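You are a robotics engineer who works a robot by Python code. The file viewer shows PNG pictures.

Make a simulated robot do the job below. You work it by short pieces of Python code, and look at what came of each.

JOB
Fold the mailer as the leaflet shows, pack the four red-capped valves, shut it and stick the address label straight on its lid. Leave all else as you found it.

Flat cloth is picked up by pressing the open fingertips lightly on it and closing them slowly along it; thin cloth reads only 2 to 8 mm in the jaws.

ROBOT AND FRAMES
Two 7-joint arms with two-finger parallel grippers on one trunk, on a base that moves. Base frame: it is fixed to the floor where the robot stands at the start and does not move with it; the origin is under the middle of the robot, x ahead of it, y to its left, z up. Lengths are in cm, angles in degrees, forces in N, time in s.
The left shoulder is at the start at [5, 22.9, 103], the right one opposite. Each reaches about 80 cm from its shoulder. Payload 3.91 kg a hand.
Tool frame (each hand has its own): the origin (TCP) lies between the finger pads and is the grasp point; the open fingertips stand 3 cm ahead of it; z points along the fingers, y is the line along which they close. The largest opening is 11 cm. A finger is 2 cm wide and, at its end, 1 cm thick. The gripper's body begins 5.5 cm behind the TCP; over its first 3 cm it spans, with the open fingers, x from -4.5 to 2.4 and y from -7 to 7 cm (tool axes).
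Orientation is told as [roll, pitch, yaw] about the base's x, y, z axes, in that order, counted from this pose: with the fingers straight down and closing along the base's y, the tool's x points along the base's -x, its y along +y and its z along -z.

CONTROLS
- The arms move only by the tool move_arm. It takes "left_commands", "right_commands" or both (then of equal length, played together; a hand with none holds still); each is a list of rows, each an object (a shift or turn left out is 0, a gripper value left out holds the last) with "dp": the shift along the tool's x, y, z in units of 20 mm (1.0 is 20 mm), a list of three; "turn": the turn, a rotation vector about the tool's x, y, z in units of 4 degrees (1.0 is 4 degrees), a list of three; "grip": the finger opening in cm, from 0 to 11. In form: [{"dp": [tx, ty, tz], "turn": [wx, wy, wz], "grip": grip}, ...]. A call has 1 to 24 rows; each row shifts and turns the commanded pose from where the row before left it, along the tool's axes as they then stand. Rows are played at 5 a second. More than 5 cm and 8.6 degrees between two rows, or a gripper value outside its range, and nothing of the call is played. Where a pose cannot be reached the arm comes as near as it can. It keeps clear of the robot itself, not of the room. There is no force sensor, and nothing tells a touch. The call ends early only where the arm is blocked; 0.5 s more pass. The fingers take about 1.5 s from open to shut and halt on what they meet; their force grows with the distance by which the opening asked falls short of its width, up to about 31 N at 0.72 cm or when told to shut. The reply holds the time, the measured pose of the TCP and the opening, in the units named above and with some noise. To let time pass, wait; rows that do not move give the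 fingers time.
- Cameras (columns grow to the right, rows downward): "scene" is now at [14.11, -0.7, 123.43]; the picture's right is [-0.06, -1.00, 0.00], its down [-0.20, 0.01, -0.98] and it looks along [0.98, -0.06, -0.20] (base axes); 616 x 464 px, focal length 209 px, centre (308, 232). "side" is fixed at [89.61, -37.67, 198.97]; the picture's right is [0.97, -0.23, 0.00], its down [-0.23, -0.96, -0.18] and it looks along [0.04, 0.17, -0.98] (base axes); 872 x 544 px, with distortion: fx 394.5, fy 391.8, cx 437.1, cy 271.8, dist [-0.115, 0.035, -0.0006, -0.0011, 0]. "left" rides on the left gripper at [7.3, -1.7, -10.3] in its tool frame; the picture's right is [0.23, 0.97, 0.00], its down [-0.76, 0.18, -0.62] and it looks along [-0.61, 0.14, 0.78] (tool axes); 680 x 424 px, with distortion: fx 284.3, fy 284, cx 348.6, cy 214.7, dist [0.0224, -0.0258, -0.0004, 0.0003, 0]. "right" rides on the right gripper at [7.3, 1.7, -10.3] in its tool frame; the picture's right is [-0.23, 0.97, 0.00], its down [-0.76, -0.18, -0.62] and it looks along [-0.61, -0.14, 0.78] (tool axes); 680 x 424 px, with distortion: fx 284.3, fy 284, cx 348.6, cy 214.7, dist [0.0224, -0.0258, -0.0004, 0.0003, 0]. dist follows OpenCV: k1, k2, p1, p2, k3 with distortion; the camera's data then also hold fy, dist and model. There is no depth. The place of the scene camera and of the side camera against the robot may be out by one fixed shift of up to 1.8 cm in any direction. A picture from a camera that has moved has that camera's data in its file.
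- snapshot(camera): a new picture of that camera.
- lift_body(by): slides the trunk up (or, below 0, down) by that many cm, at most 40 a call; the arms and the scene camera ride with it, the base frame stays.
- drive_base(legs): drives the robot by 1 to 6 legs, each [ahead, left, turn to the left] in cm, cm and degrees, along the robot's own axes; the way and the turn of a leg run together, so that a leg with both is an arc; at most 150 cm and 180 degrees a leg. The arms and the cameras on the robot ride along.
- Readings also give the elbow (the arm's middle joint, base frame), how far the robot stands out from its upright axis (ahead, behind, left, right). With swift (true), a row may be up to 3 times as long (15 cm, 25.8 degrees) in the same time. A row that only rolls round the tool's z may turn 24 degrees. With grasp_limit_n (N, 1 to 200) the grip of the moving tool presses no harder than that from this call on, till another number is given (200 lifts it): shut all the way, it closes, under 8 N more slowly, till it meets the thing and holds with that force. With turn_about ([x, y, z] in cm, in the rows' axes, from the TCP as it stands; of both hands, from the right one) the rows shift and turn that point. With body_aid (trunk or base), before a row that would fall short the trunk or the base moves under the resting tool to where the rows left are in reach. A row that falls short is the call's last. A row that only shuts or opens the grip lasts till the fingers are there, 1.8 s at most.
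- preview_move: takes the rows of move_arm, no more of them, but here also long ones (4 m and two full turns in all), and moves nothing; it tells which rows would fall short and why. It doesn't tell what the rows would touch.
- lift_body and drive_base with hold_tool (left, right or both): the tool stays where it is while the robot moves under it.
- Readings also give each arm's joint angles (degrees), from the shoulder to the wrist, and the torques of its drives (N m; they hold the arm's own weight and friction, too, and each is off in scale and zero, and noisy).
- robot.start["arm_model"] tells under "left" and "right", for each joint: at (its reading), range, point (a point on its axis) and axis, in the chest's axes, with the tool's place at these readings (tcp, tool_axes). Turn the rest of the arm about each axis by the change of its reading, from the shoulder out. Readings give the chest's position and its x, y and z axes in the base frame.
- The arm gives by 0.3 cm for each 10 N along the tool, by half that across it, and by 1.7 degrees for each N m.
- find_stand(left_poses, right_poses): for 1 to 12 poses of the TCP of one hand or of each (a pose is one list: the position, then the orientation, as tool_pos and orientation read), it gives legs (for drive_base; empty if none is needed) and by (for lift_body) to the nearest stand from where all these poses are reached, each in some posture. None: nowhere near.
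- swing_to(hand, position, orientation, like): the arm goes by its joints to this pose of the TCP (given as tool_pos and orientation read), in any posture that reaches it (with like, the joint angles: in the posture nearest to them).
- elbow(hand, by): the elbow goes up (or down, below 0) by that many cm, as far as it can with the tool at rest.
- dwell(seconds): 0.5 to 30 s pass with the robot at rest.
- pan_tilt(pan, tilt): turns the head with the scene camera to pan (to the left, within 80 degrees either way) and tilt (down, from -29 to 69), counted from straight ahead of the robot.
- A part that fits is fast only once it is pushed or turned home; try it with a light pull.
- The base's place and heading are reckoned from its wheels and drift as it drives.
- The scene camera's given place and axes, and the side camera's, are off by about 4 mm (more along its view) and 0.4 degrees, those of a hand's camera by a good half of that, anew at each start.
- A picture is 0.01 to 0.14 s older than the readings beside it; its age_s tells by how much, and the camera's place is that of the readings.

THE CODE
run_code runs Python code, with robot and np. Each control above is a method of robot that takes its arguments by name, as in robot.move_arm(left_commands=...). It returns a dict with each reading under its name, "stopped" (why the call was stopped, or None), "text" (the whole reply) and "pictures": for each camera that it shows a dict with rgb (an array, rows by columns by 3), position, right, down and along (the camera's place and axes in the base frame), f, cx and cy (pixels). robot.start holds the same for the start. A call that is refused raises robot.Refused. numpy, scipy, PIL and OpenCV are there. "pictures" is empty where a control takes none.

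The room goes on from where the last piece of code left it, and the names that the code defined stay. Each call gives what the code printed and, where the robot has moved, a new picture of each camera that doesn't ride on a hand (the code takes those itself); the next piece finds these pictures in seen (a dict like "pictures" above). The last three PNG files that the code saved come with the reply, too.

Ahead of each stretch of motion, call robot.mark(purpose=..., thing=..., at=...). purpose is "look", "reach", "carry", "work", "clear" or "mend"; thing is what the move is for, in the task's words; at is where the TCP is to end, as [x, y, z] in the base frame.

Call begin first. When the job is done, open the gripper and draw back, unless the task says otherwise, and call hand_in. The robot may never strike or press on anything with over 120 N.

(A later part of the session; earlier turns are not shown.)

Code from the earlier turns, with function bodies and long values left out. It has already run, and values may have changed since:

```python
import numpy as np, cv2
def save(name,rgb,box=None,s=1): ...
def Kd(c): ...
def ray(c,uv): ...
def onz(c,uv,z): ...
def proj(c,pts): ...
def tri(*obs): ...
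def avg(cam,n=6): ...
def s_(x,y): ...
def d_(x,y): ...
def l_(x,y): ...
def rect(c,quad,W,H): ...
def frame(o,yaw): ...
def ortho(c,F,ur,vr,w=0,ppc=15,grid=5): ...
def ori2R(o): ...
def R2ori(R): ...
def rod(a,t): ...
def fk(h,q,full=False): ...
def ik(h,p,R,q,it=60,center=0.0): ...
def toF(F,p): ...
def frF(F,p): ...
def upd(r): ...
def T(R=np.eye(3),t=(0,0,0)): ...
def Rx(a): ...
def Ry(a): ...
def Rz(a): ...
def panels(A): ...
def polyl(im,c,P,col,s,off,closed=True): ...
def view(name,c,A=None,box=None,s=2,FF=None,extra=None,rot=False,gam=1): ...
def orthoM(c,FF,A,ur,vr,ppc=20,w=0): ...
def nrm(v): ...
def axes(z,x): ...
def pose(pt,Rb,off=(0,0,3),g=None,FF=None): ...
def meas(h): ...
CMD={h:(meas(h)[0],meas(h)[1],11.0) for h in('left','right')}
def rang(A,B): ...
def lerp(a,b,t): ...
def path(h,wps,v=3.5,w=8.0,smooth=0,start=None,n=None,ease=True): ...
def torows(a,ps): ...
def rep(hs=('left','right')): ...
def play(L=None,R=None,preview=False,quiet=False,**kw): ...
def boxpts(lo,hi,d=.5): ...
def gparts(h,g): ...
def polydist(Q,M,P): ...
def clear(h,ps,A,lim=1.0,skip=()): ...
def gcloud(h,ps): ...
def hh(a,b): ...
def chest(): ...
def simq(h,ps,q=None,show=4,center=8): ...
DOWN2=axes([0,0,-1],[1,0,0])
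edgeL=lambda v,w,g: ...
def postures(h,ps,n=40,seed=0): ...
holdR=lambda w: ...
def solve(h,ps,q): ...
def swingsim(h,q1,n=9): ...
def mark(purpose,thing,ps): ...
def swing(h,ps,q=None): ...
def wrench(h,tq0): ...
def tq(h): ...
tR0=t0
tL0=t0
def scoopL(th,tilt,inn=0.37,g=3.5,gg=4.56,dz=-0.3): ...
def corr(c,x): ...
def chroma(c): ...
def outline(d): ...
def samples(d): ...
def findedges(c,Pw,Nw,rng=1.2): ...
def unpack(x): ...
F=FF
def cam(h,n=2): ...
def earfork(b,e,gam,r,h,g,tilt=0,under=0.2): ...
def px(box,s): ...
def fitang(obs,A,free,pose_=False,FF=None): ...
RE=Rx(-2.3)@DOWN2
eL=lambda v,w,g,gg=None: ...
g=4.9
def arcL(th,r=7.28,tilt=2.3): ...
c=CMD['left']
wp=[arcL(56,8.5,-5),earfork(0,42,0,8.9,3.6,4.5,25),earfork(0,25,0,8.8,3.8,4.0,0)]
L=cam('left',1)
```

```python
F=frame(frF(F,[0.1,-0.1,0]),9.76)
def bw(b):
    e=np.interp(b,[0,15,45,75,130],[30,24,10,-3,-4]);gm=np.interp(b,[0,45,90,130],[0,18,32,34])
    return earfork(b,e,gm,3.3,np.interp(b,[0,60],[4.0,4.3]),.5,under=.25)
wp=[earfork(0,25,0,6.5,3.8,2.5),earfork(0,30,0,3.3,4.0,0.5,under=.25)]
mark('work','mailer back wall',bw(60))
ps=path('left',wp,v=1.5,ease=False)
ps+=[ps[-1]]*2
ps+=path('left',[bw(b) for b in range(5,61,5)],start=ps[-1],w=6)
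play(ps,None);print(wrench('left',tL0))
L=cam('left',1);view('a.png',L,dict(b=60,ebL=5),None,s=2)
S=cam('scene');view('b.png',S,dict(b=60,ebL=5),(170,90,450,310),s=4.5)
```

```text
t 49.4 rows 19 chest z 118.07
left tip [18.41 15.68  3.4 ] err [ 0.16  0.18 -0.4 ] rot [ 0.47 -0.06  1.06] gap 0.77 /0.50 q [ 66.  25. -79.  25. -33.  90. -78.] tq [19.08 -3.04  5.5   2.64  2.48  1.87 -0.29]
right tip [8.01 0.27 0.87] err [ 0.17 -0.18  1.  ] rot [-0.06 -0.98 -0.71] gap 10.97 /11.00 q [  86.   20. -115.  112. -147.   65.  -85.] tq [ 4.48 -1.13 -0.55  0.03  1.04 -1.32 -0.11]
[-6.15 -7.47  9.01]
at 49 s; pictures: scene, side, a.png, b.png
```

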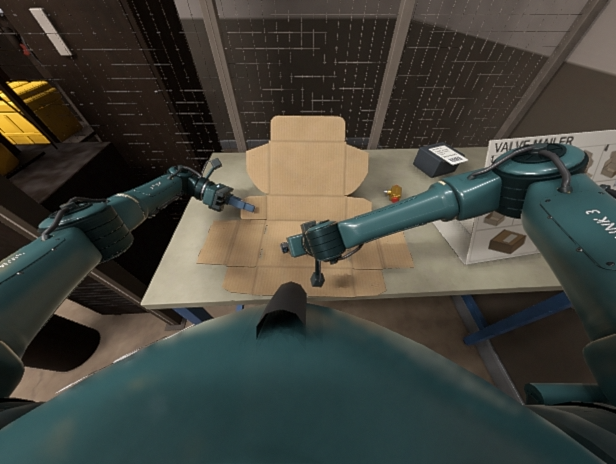

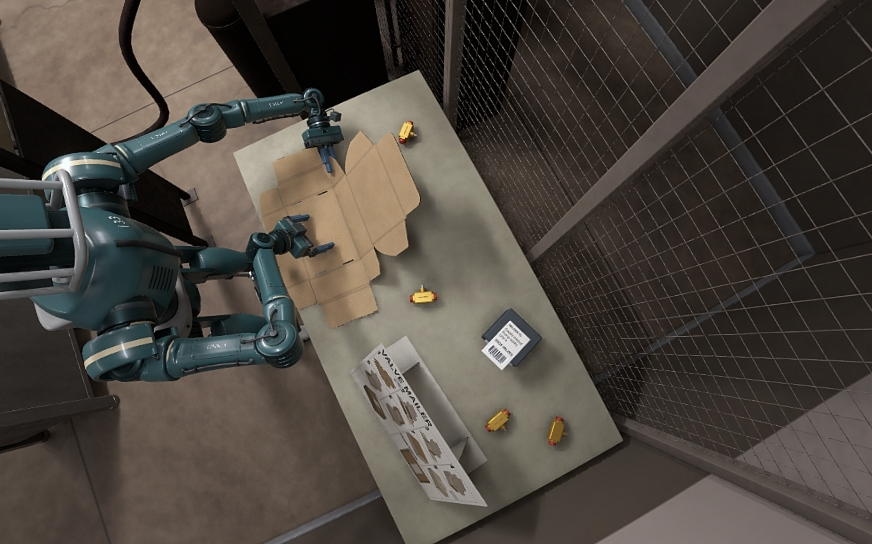

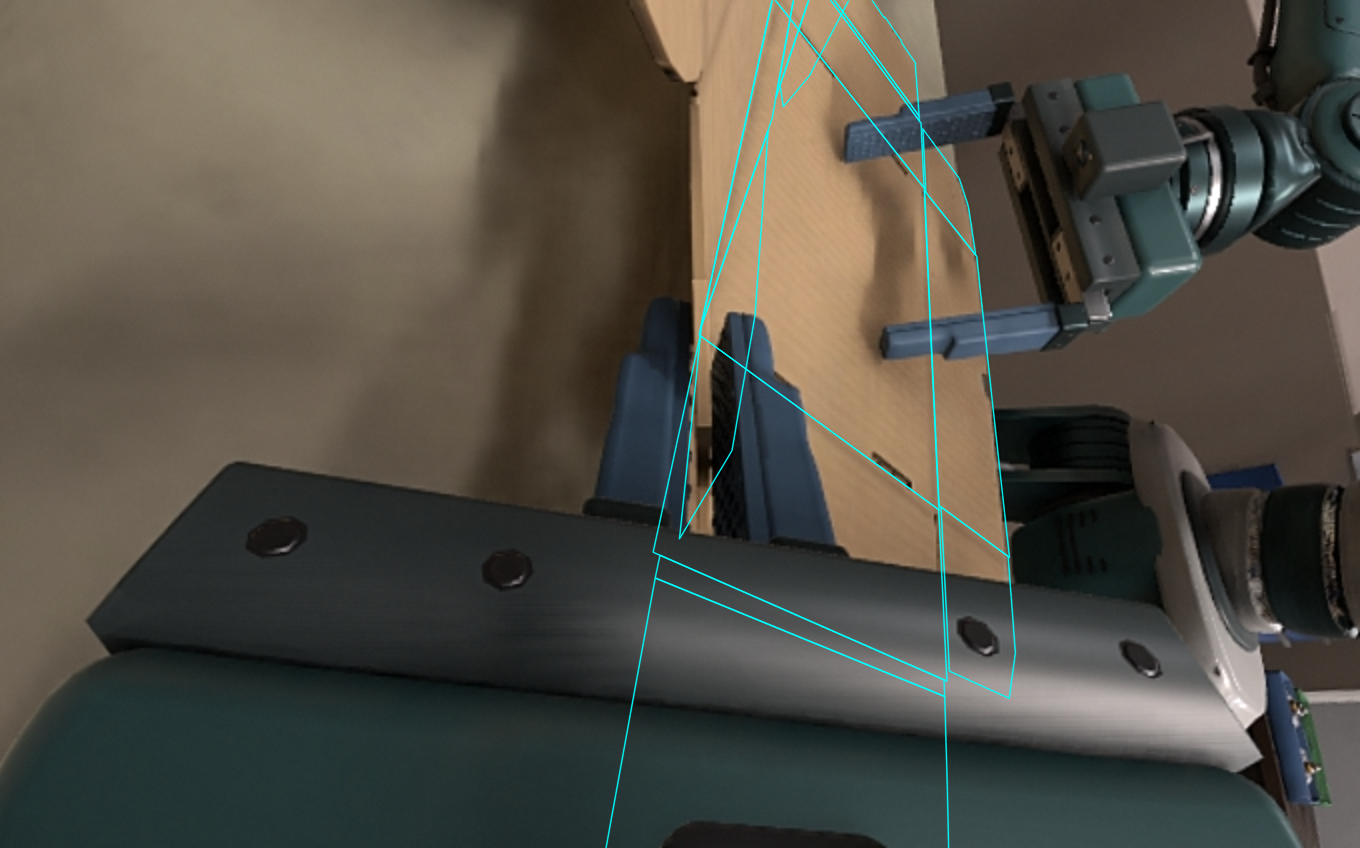

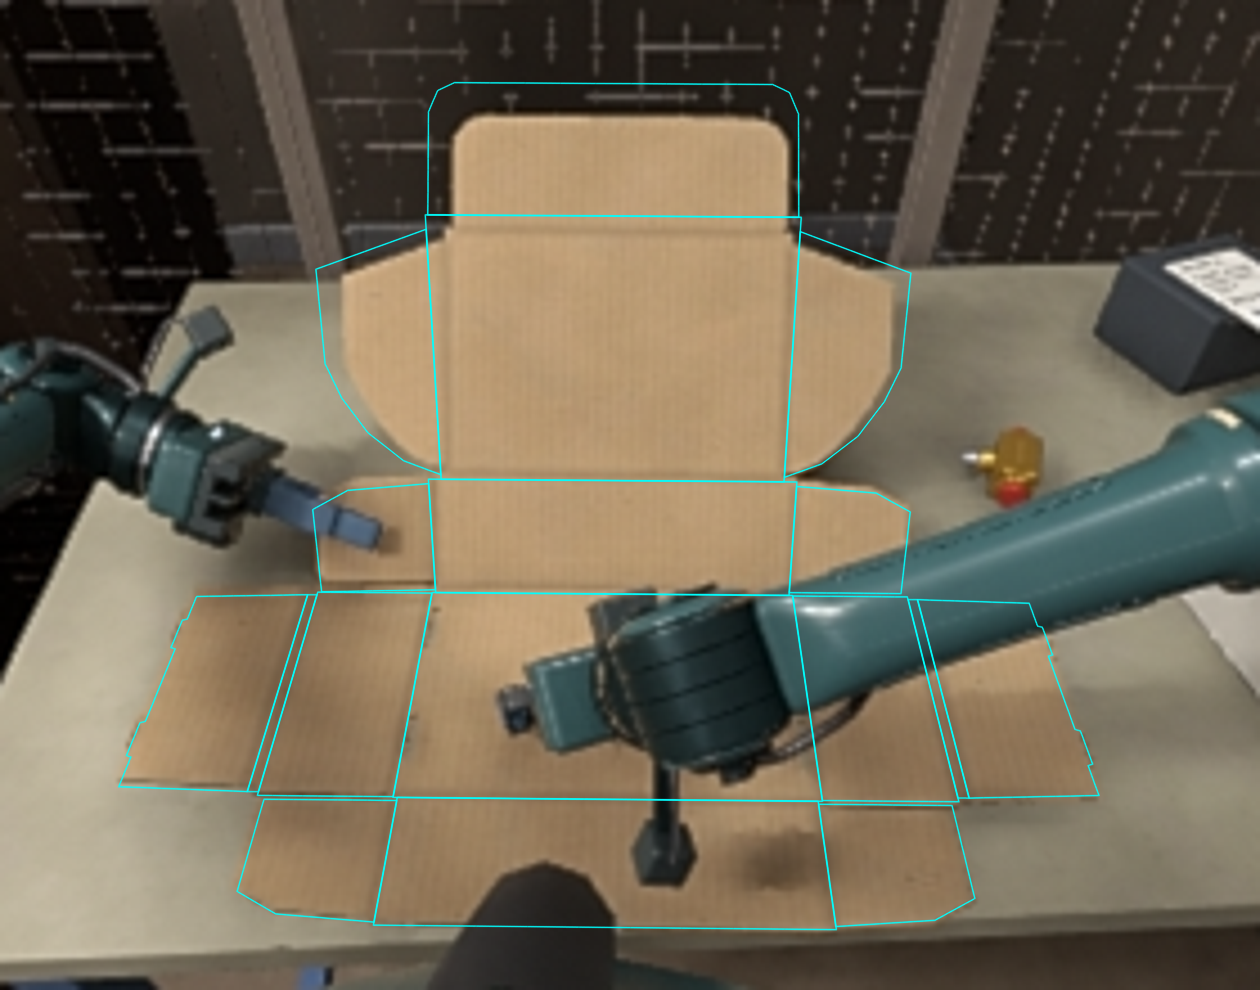

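```python
mark('work','mailer back wall',bw(100))
c=CMD['right']
play(path('left',[bw(b) for b in range(65,101,5)],w=6),[(c[0]-[0,0,.4],c[1],c[2])]);print(wrench('right',tR0))
L=cam('left',1);view('a.png',L,dict(b=92,ebL=0),None,s=2)
S=cam('scene');view('b.png',S,dict(b=92,ebL=0),(170,70,450,310),s=4.5)
```

```text
t 51.6 rows 9 chest z 118.08
left tip [16.05 16.09  3.85] err [ 0.31  0.58 -0.4 ] rot [ 0.36 -0.14  1.37] gap 0.74 /0.50 q [ 63.  46. -77.  69. -46.  61. -98.] tq [16.63 -4.17  9.96  7.68  3.24  1.47 -0.1 ]
right tip [7.9  0.51 0.65] err [0.06 0.03 1.18] rot [ 0.26 -0.97 -0.36] gap 10.97 /11.00 q [  86.   20. -115.  112. -148.   64.  -85.] tq [ 3.36 -1.54 -1.92 -0.34  1.34 -1.52 -0.09]
[  4.59   7.82 -25.57]
at 52 s; pictures: scene, side, a.png, b.png
```

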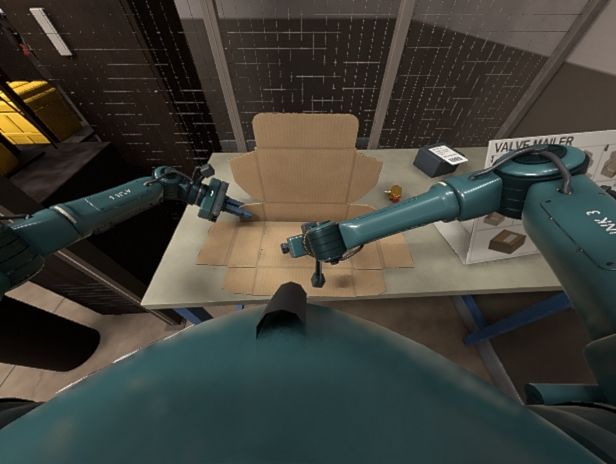

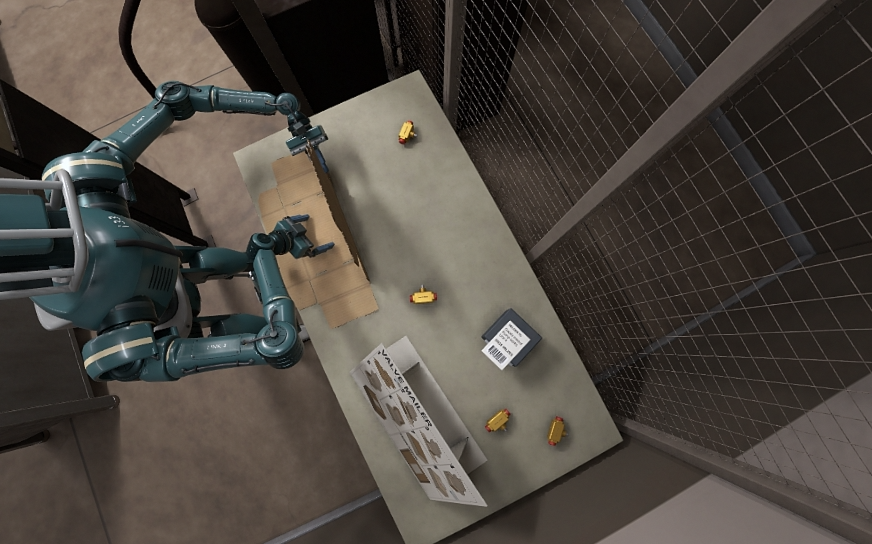

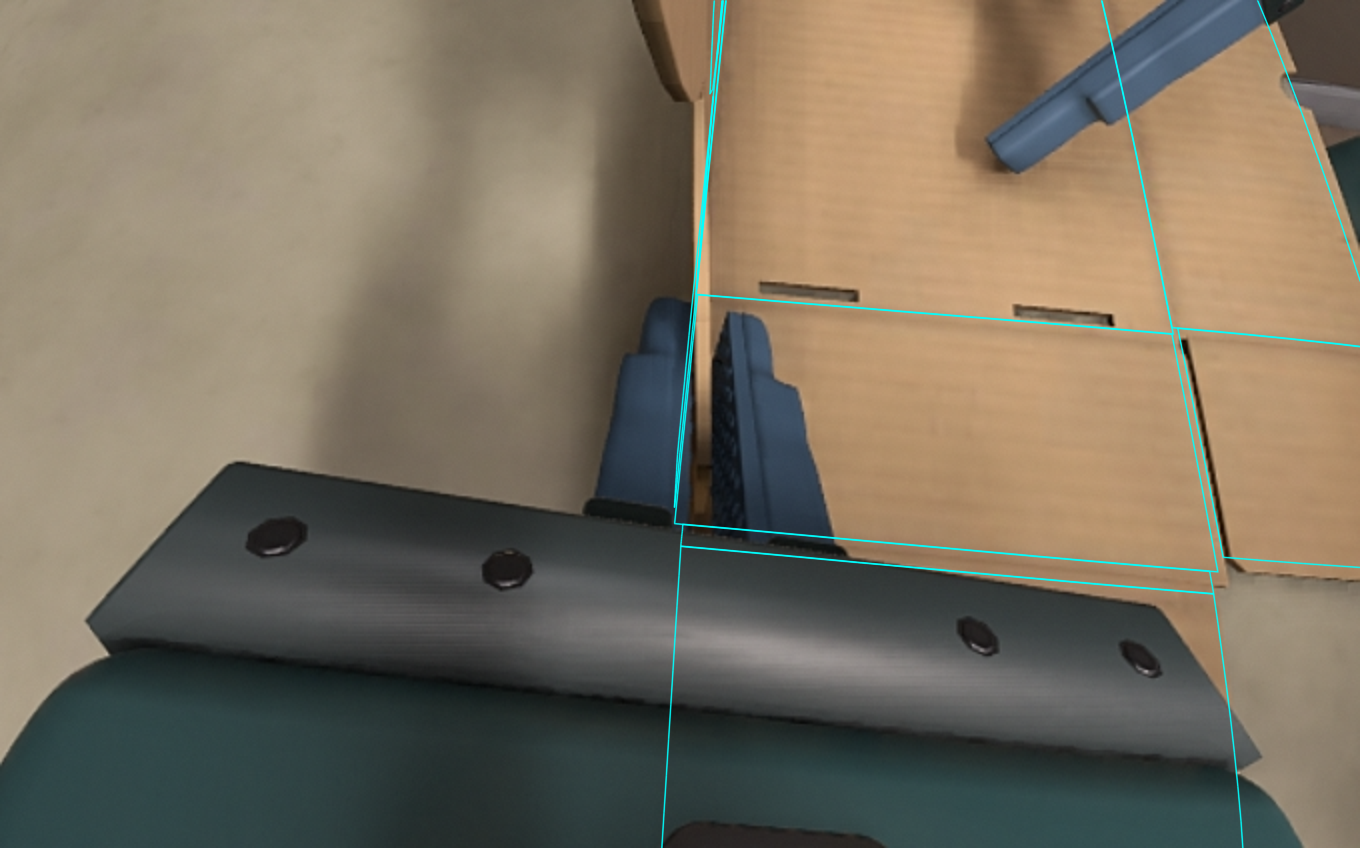

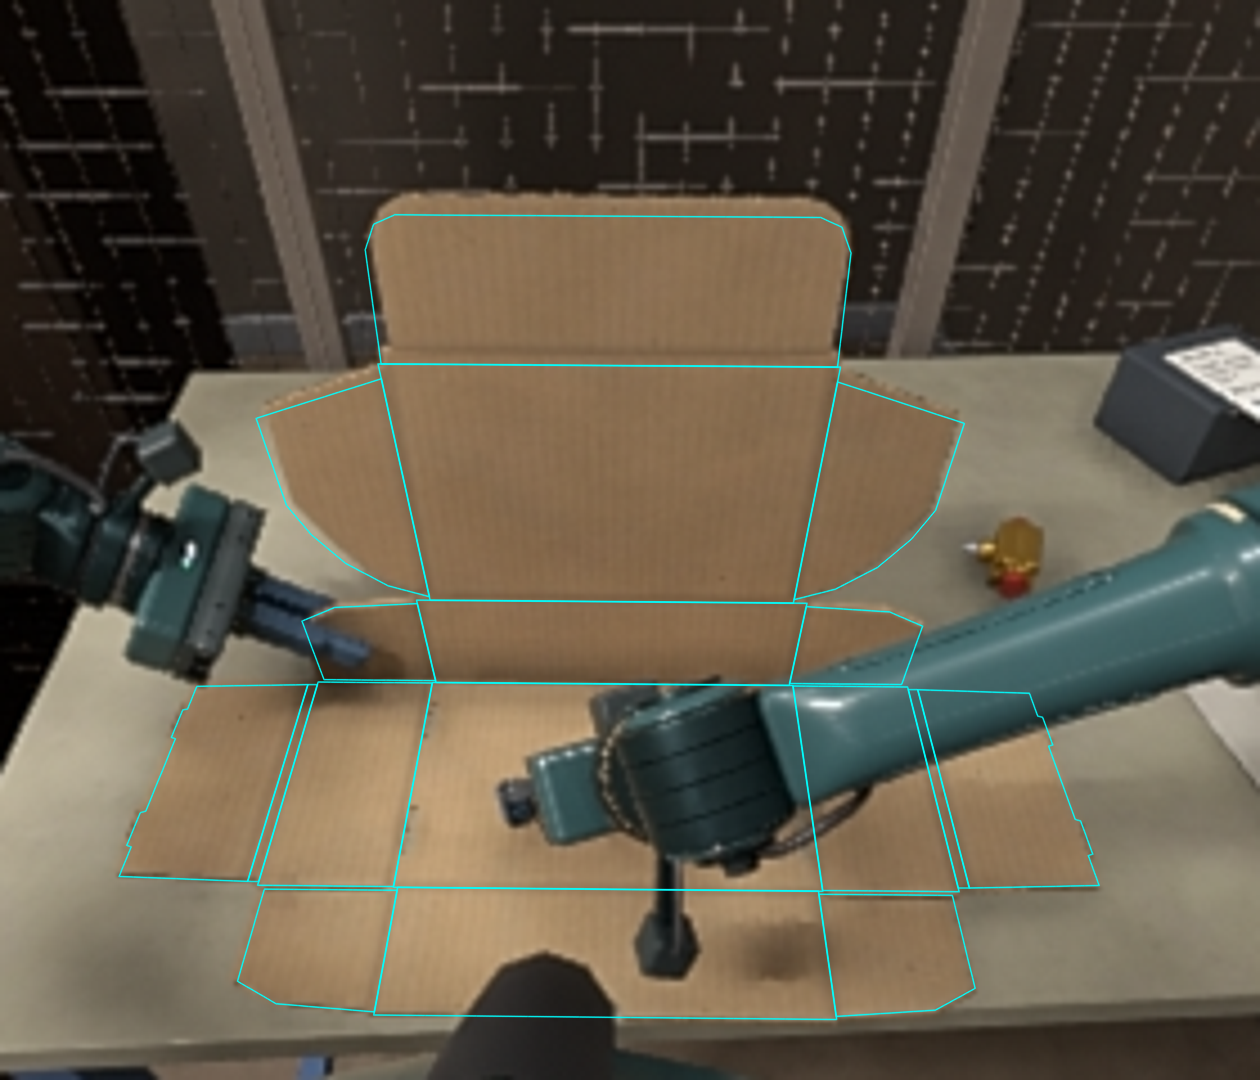

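```python
def bw2(b): return earfork(b,-4,np.interp(b,[100,130],[32.5,37]),3.7,4.4,.5,under=.25)
print(clear('left',bw2(131),dict(b=120),2),clear('right',CMD['right'],dict(b=120,l=3),3),hh(bw2(131),CMD['right']))
mark('work','mailer back wall',bw2(130))
play(path('left',[bw2(b) for b in range(105,131,5)],w=6),None);print(wrench('right',tR0))
L=cam('left',1);view('a.png',L,dict(b=119,ebL=0),None,s=2)
D=cam('side');view('b.png',D,dict(b=119,ebL=0),(230,110,430,340),s=5)
S=cam('scene');view('c.png',S,dict(b=119,ebL=0),(170,70,450,310),s=4.5)
```

```text
{'tip+:ebL': 0.64, 'fing+:ebL': 0.82, 'tip-:ebL': 0.03, 'fing-:ebL': 0.03, 'cam:wL': 1.17} {'tip+:table': -1.18, 'fing+:table': 1.19, 'tip-:table': -1.18, 'fing-:table': 1.19, 'cam:table': 2.97} 10.7
t 53.2 rows 7 chest z 118.09
left tip [13.81 16.17  3.3 ] err [ 0.19  0.26 -0.23] rot [0.01 0.03 0.78] gap 0.77 /0.50 q [  53.   58.  -74.   92.  -52.   33. -118.] tq [12.56 -1.21  7.19  7.48  1.59  1.2  -0.2 ]
right tip [7.55 0.64 0.65] err [-0.27  0.12  1.18] rot [ 0.68 -0.71  0.61] gap 10.97 /11.00 q [  86.   20. -115.  113. -147.   63.  -86.] tq [ 3.42 -0.93 -1.8  -1.93  1.13 -0.81  0.11]
[  7.36   6.34 -25.98]
at 53 s; pictures: scene, side, a.png, b.png, c.png
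```

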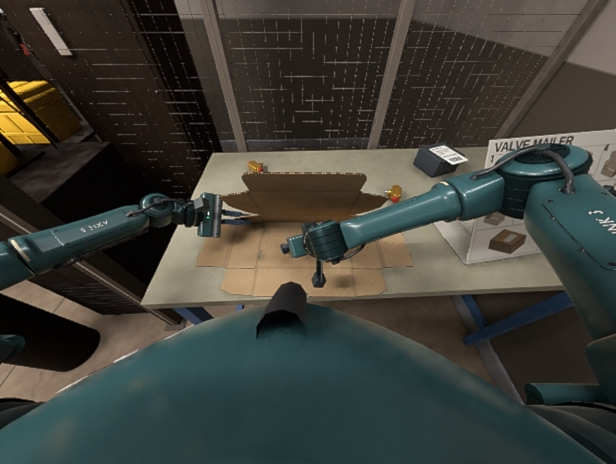

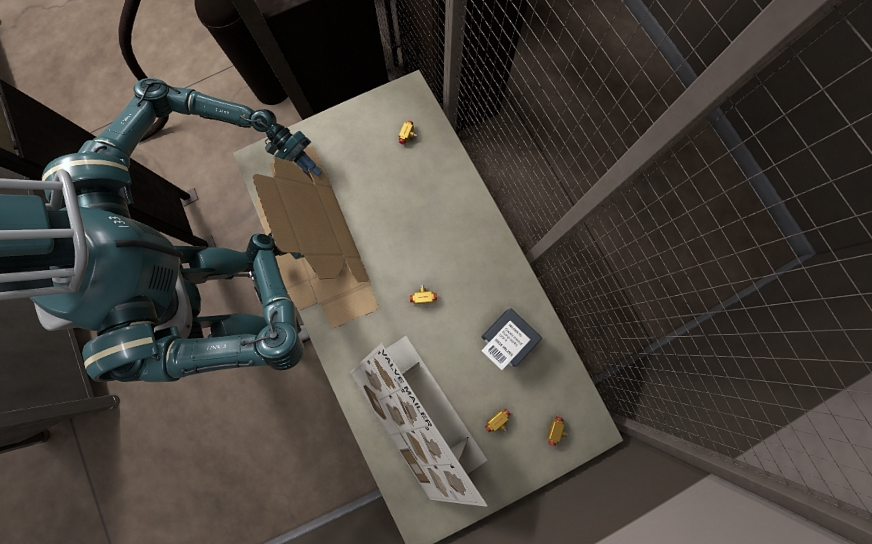

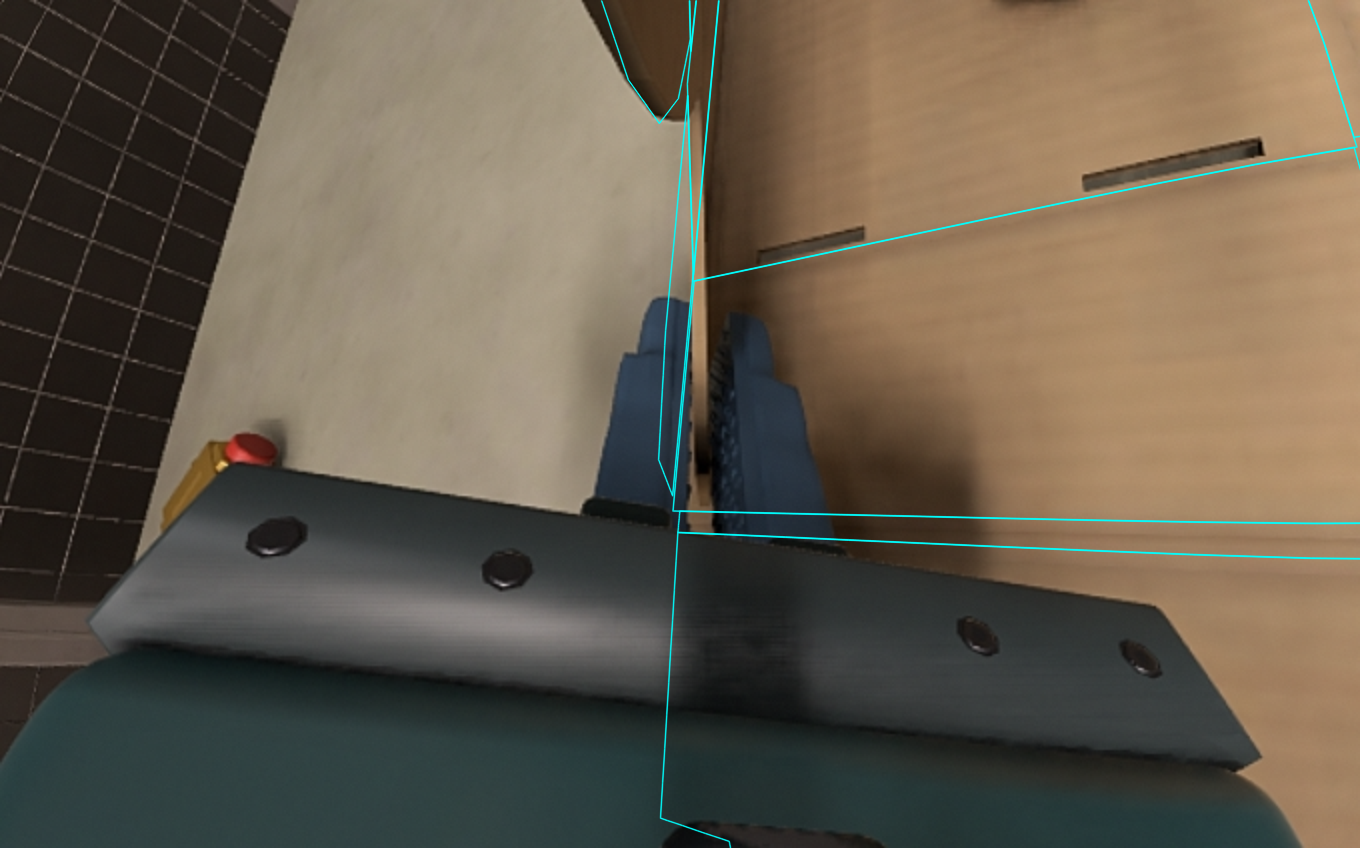

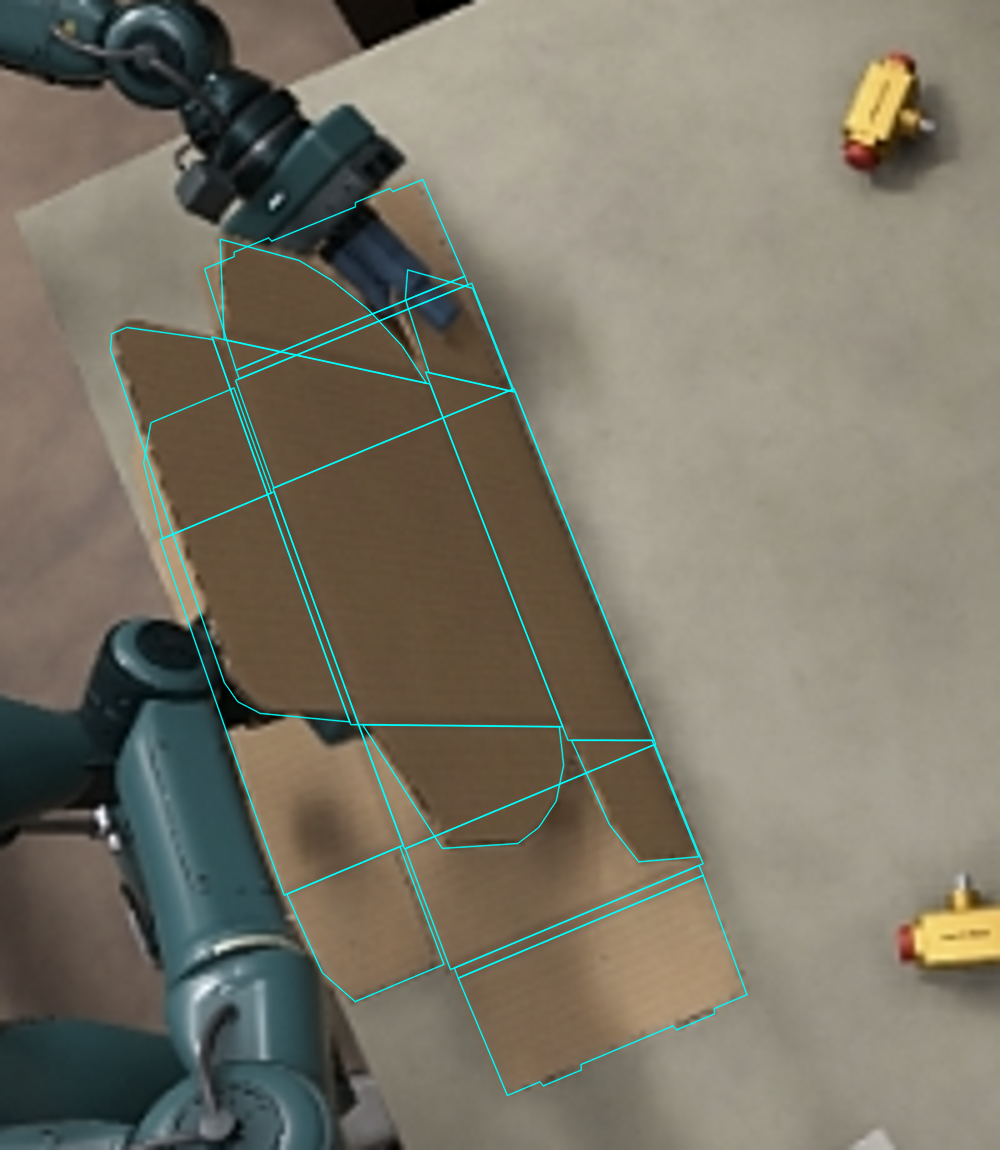

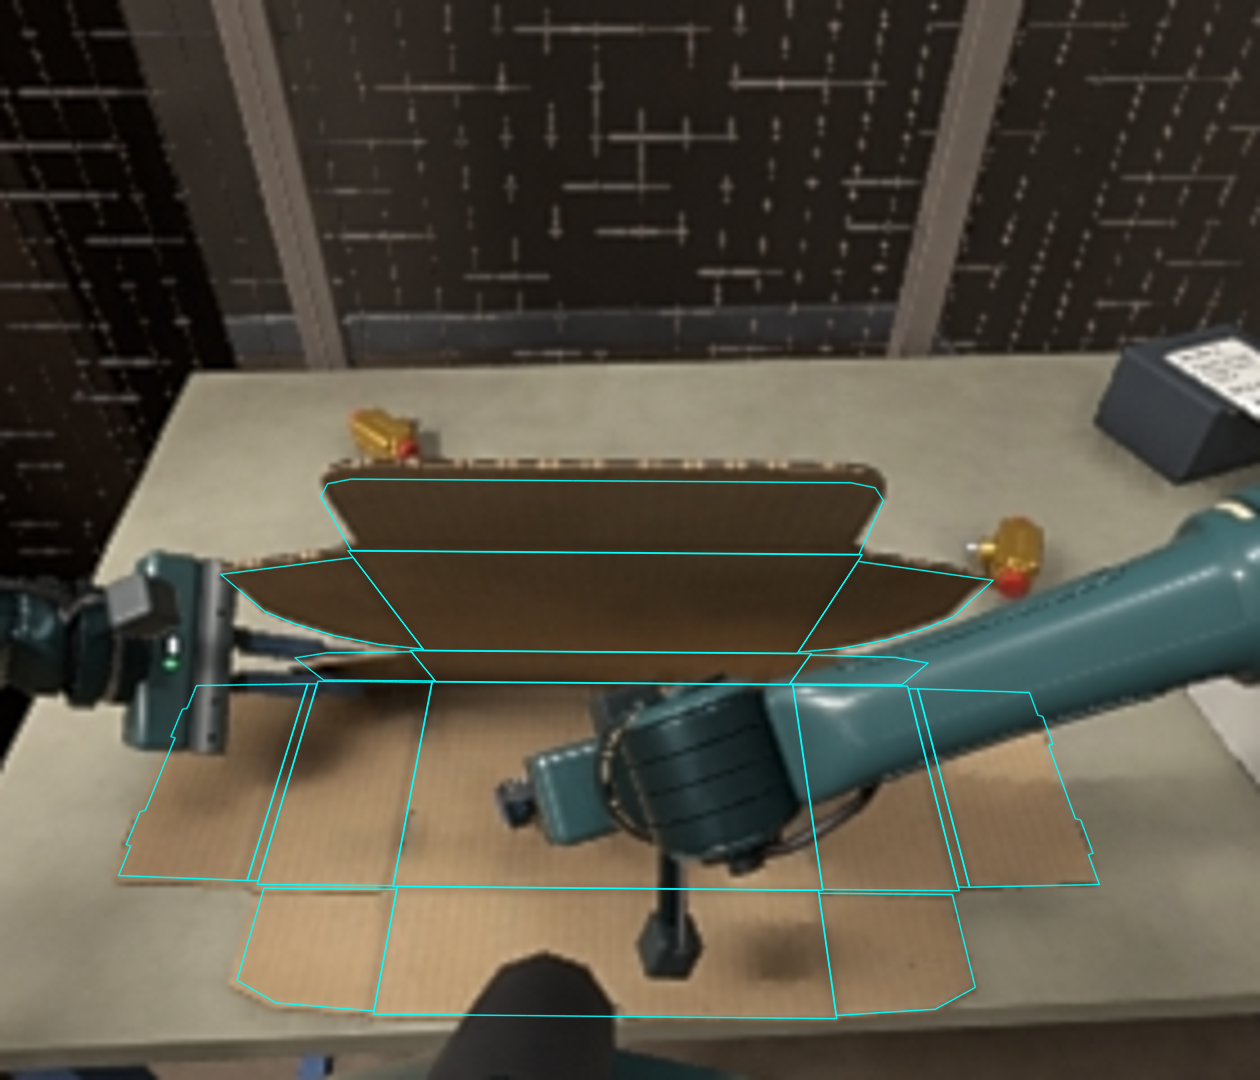

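```python
def bw3(b,e=-4,g=.5): return earfork(b,e,36,3.8,4.4,g,under=.25+(g-.5)/2)
mark('work','mailer back wall',bw3(92))
ps=[bw3(133),bw3(136),bw3(136)]
play(ps,None,quiet=True)
D=cam('side',1);view('c.png',D,dict(b=122,ebL=0),(230,110,430,340),s=4)
play(path('left',[bw3(120),bw3(105,3,1.2),bw3(90,20,3.0)],w=7),None)
L=cam('left',1);view('a.png',L,dict(b=90,ebL=25),None,s=2)
D=cam('side');view('b.png',D,dict(b=90,ebL=25),(230,110,430,340),s=5)
```

```text
t 57.2 rows 10 chest z 118.1
left tip [15.   15.75  4.34] err [ 0.07 -0.03 -0.05] rot [ 0.15 -0.13  0.18] gap 2.98 /3.00 q [ 68.  55. -87.  89. -52.  37. -66.] tq [11.68  1.01  7.34 -0.03  0.71 -0.15 -0.01]
right tip [7.64 0.58 0.64] err [-0.18  0.08  1.17] rot [ 0.24 -0.87  0.34] gap 10.97 /11.00 q [  86.   20. -115.  112. -147.   64.  -86.] tq [ 4.59 -0.13 -1.56 -1.53  1.26 -0.35  0.24]
at 57 s; pictures: scene, side, c.png, a.png, b.png
```

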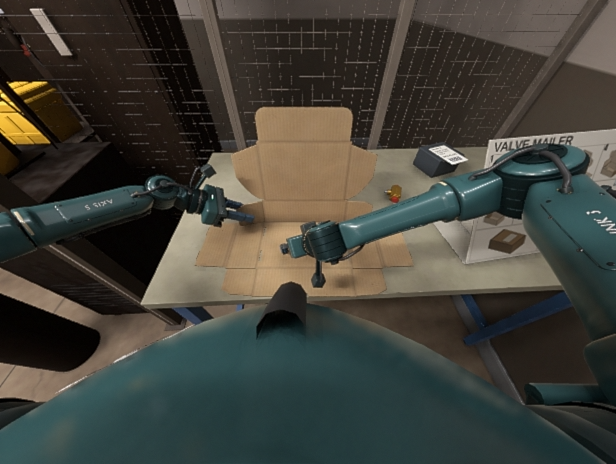

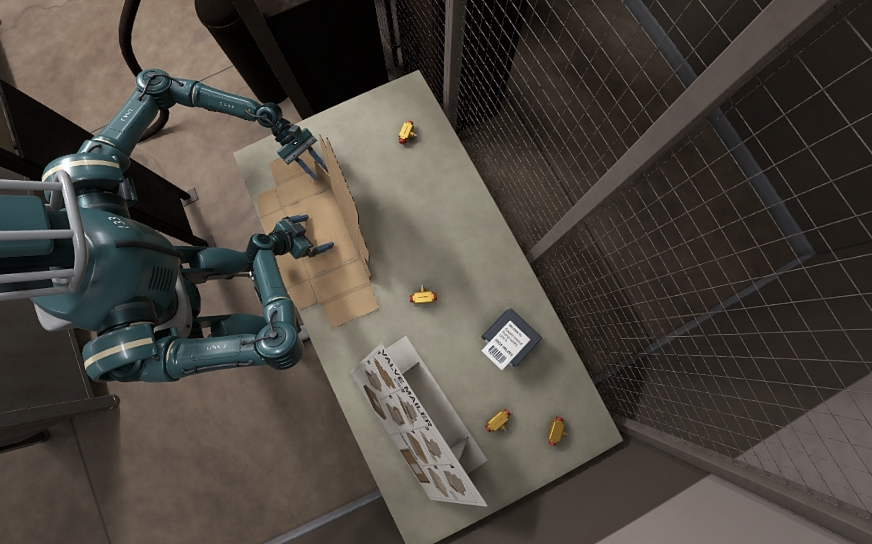

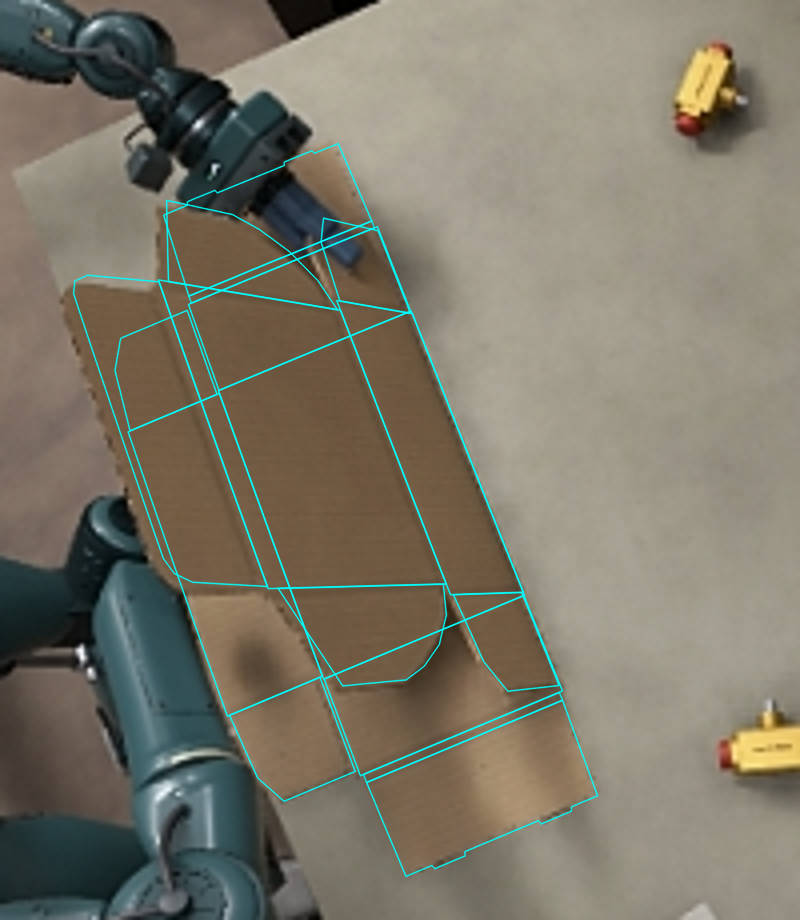

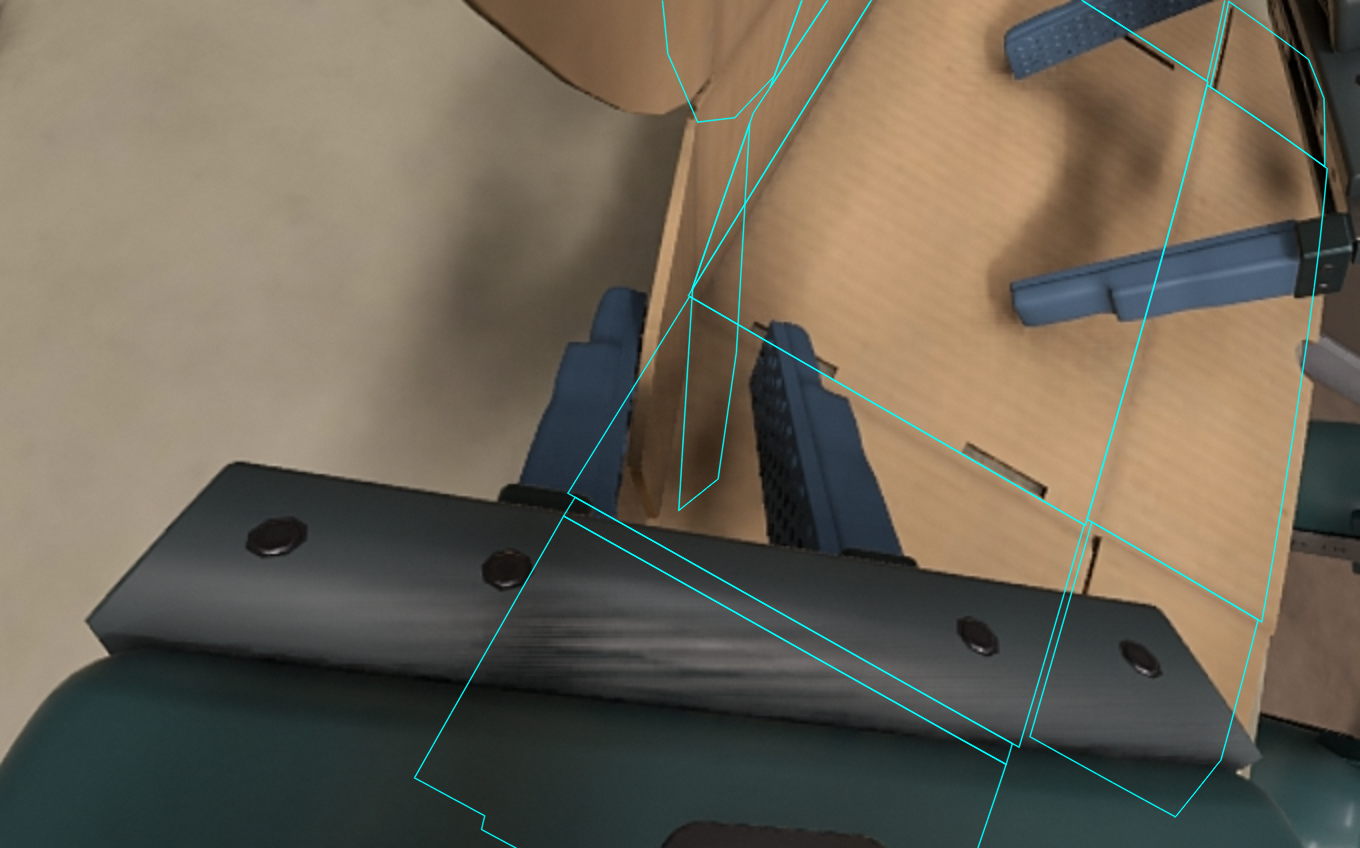

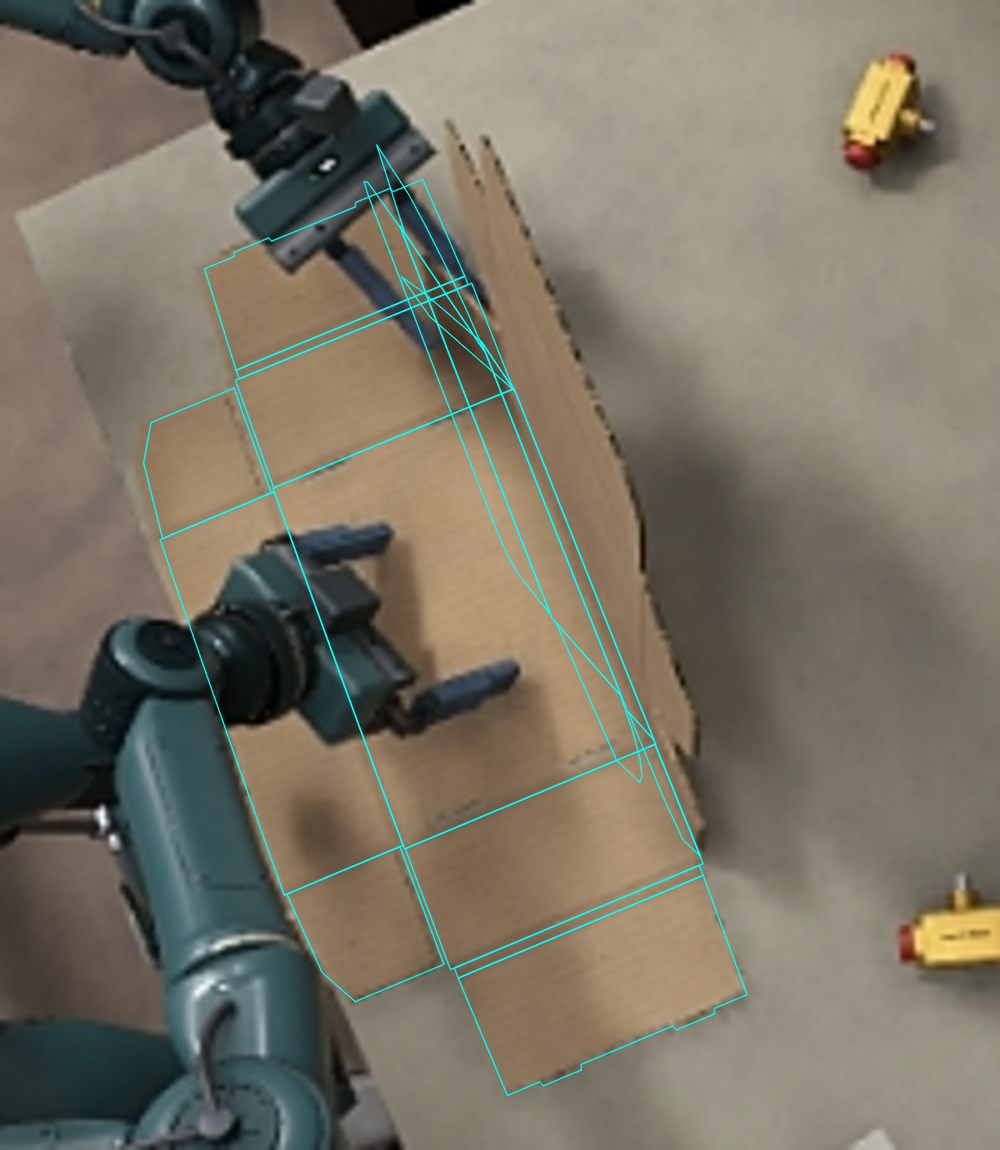

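```python
p=px((0,0),2);pd=px((230,110),5)
obs=[(L,'back',2,p(697,116)),(L,'sL',0,p(1094,526)),(L,'efL',0,p(1100,537)),(D,'sR',3,pd(447,969)),(D,'iR',2,pd(747,994)),(D,'iL',11,pd(198,270)),(D,'wL',5,pd(447,121))]
A,G=fitang(obs,dict(b=80,ebL=25),['b','l'],True)
view('a.png',L,A,None,s=2,FF=G)
def bw4(b,gm,r=3.8,h=4.4,roll=0):
    ps=earfork(b,-4,gm,r,h,.5,under=.25);return (ps[0],ps[1]@Rz(roll),ps[2])
for b in(136,142,148):
  for gm,r,h in((36,3.8,4.4),(42,4.3,4.8),(46,4.6,5.0)):
    ps=bw4(b,gm,r,h);print(b,gm,{k:v for k,v in clear('left',ps,dict(b=b-14,l=-3),2).items() if 'ebL' not in k},hh(ps,CMD['right']))
print(clear('right',CMD['right'],dict(b=130),2))
```

```text
res [ 0.81 -2.07 -0.31  4.54  0.48 -2.47  1.34 -0.96  0.77 -2.36 -1.37  0.19 -0.51 -1.91]
{'b': 79.3, 'l': -3.1} [-0.2   0.15  1.34]
136 36 {'tip+:table': 1.82, 'body:table': 1.69, 'cam:wL': 1.98} 10.6
136 42 {'cam:wL': 1.62} 10.9
136 46 {'cam:wL': 1.51} 11.1
142 36 {'tip+:table': 1.47, 'body:table': 0.77, 'cam:wL': 1.98} 10.3
142 42 {'tip+:table': 1.79, 'body:table': 1.55, 'cam:wL': 1.62} 10.6
142 46 {'tip+:table': 1.96, 'cam:wL': 1.51} 10.8
148 36 {'tip+:table': 1.11, 'fing+:table': 1.76, 'body:table': -0.16, 'cam:wL': 1.98} 10.1
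148 42 {'tip+:table': 1.39, 'body:table': 0.51, 'cam:wL': 1.62} 10.4
148 46 {'tip+:table': 1.54, 'body:table': 0.91, 'cam:wL': 1.51} 10.6
{'tip+:table': -1.18, 'fing+:table': 1.19, 'tip-:table': -1.18, 'fing-:table': 1.19, 'body:lid': 1.06, 'wrist:lid': 1.61, 'wrist:tuck': 1.19}
at 57 s; pictures: a.png
```

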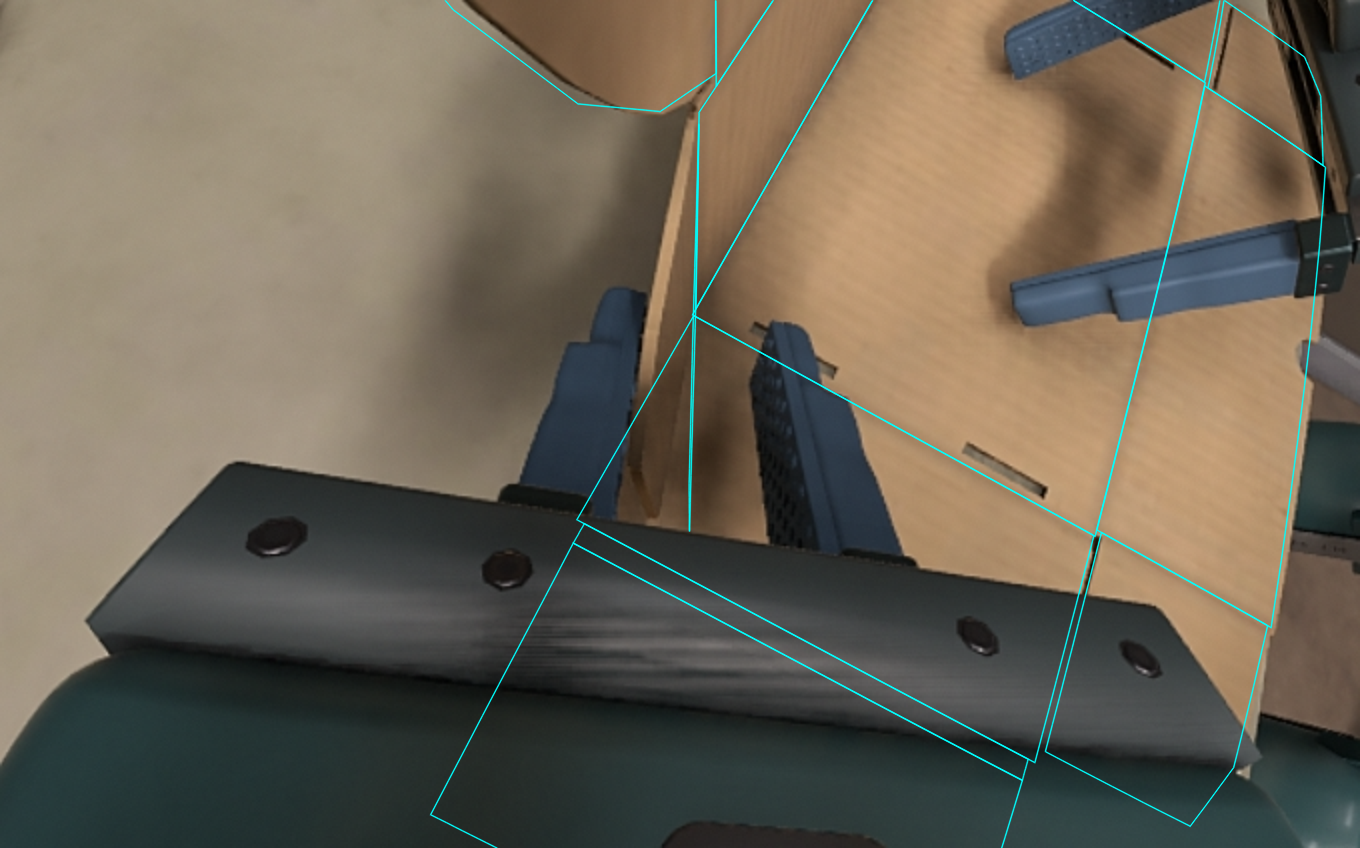

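```python
F=G
wp=[earfork(88,6,37,4.0,4.6,1.2,under=.4)]+[bw4(b,np.interp(b,[95,143],[37,43]),4.2,4.8) for b in(100,110,120,130,137,143)]
mark('work','mailer back wall',wp[-1])
ps=path('left',wp,w=6);play(ps,None);print(wrench('right',tR0))
L=cam('left',1);view('a.png',L,dict(b=134,ebL=0),None,s=2)
D=cam('side');view('b.png',D,dict(b=134,ebL=0),(210,110,430,340),s=5)
```

```text
t 60.6 rows 14 chest z 118.12
left tip [13.16 16.53  3.32] err [0.58 0.13 0.19] rot [-0.22  0.04  0.45] gap 0.54 /0.50 q [  50.   64.  -77.  103.  -61.   14. -119.] tq [ 6.32  1.93  2.43  3.61  0.12  1.25 -0.22]
right tip [7.81 0.22 0.8 ] err [-0.19  0.08  1.33] rot [ 0.54 -0.87  0.49] gap 10.97 /11.00 q [  86.   20. -115.  112. -148.   63.  -86.] tq [ 4.27 -0.49 -2.22 -2.16  1.48 -0.4   0.16]
[  6.31   3.63 -24.98]
at 61 s; pictures: scene, side, a.png, b.png
```

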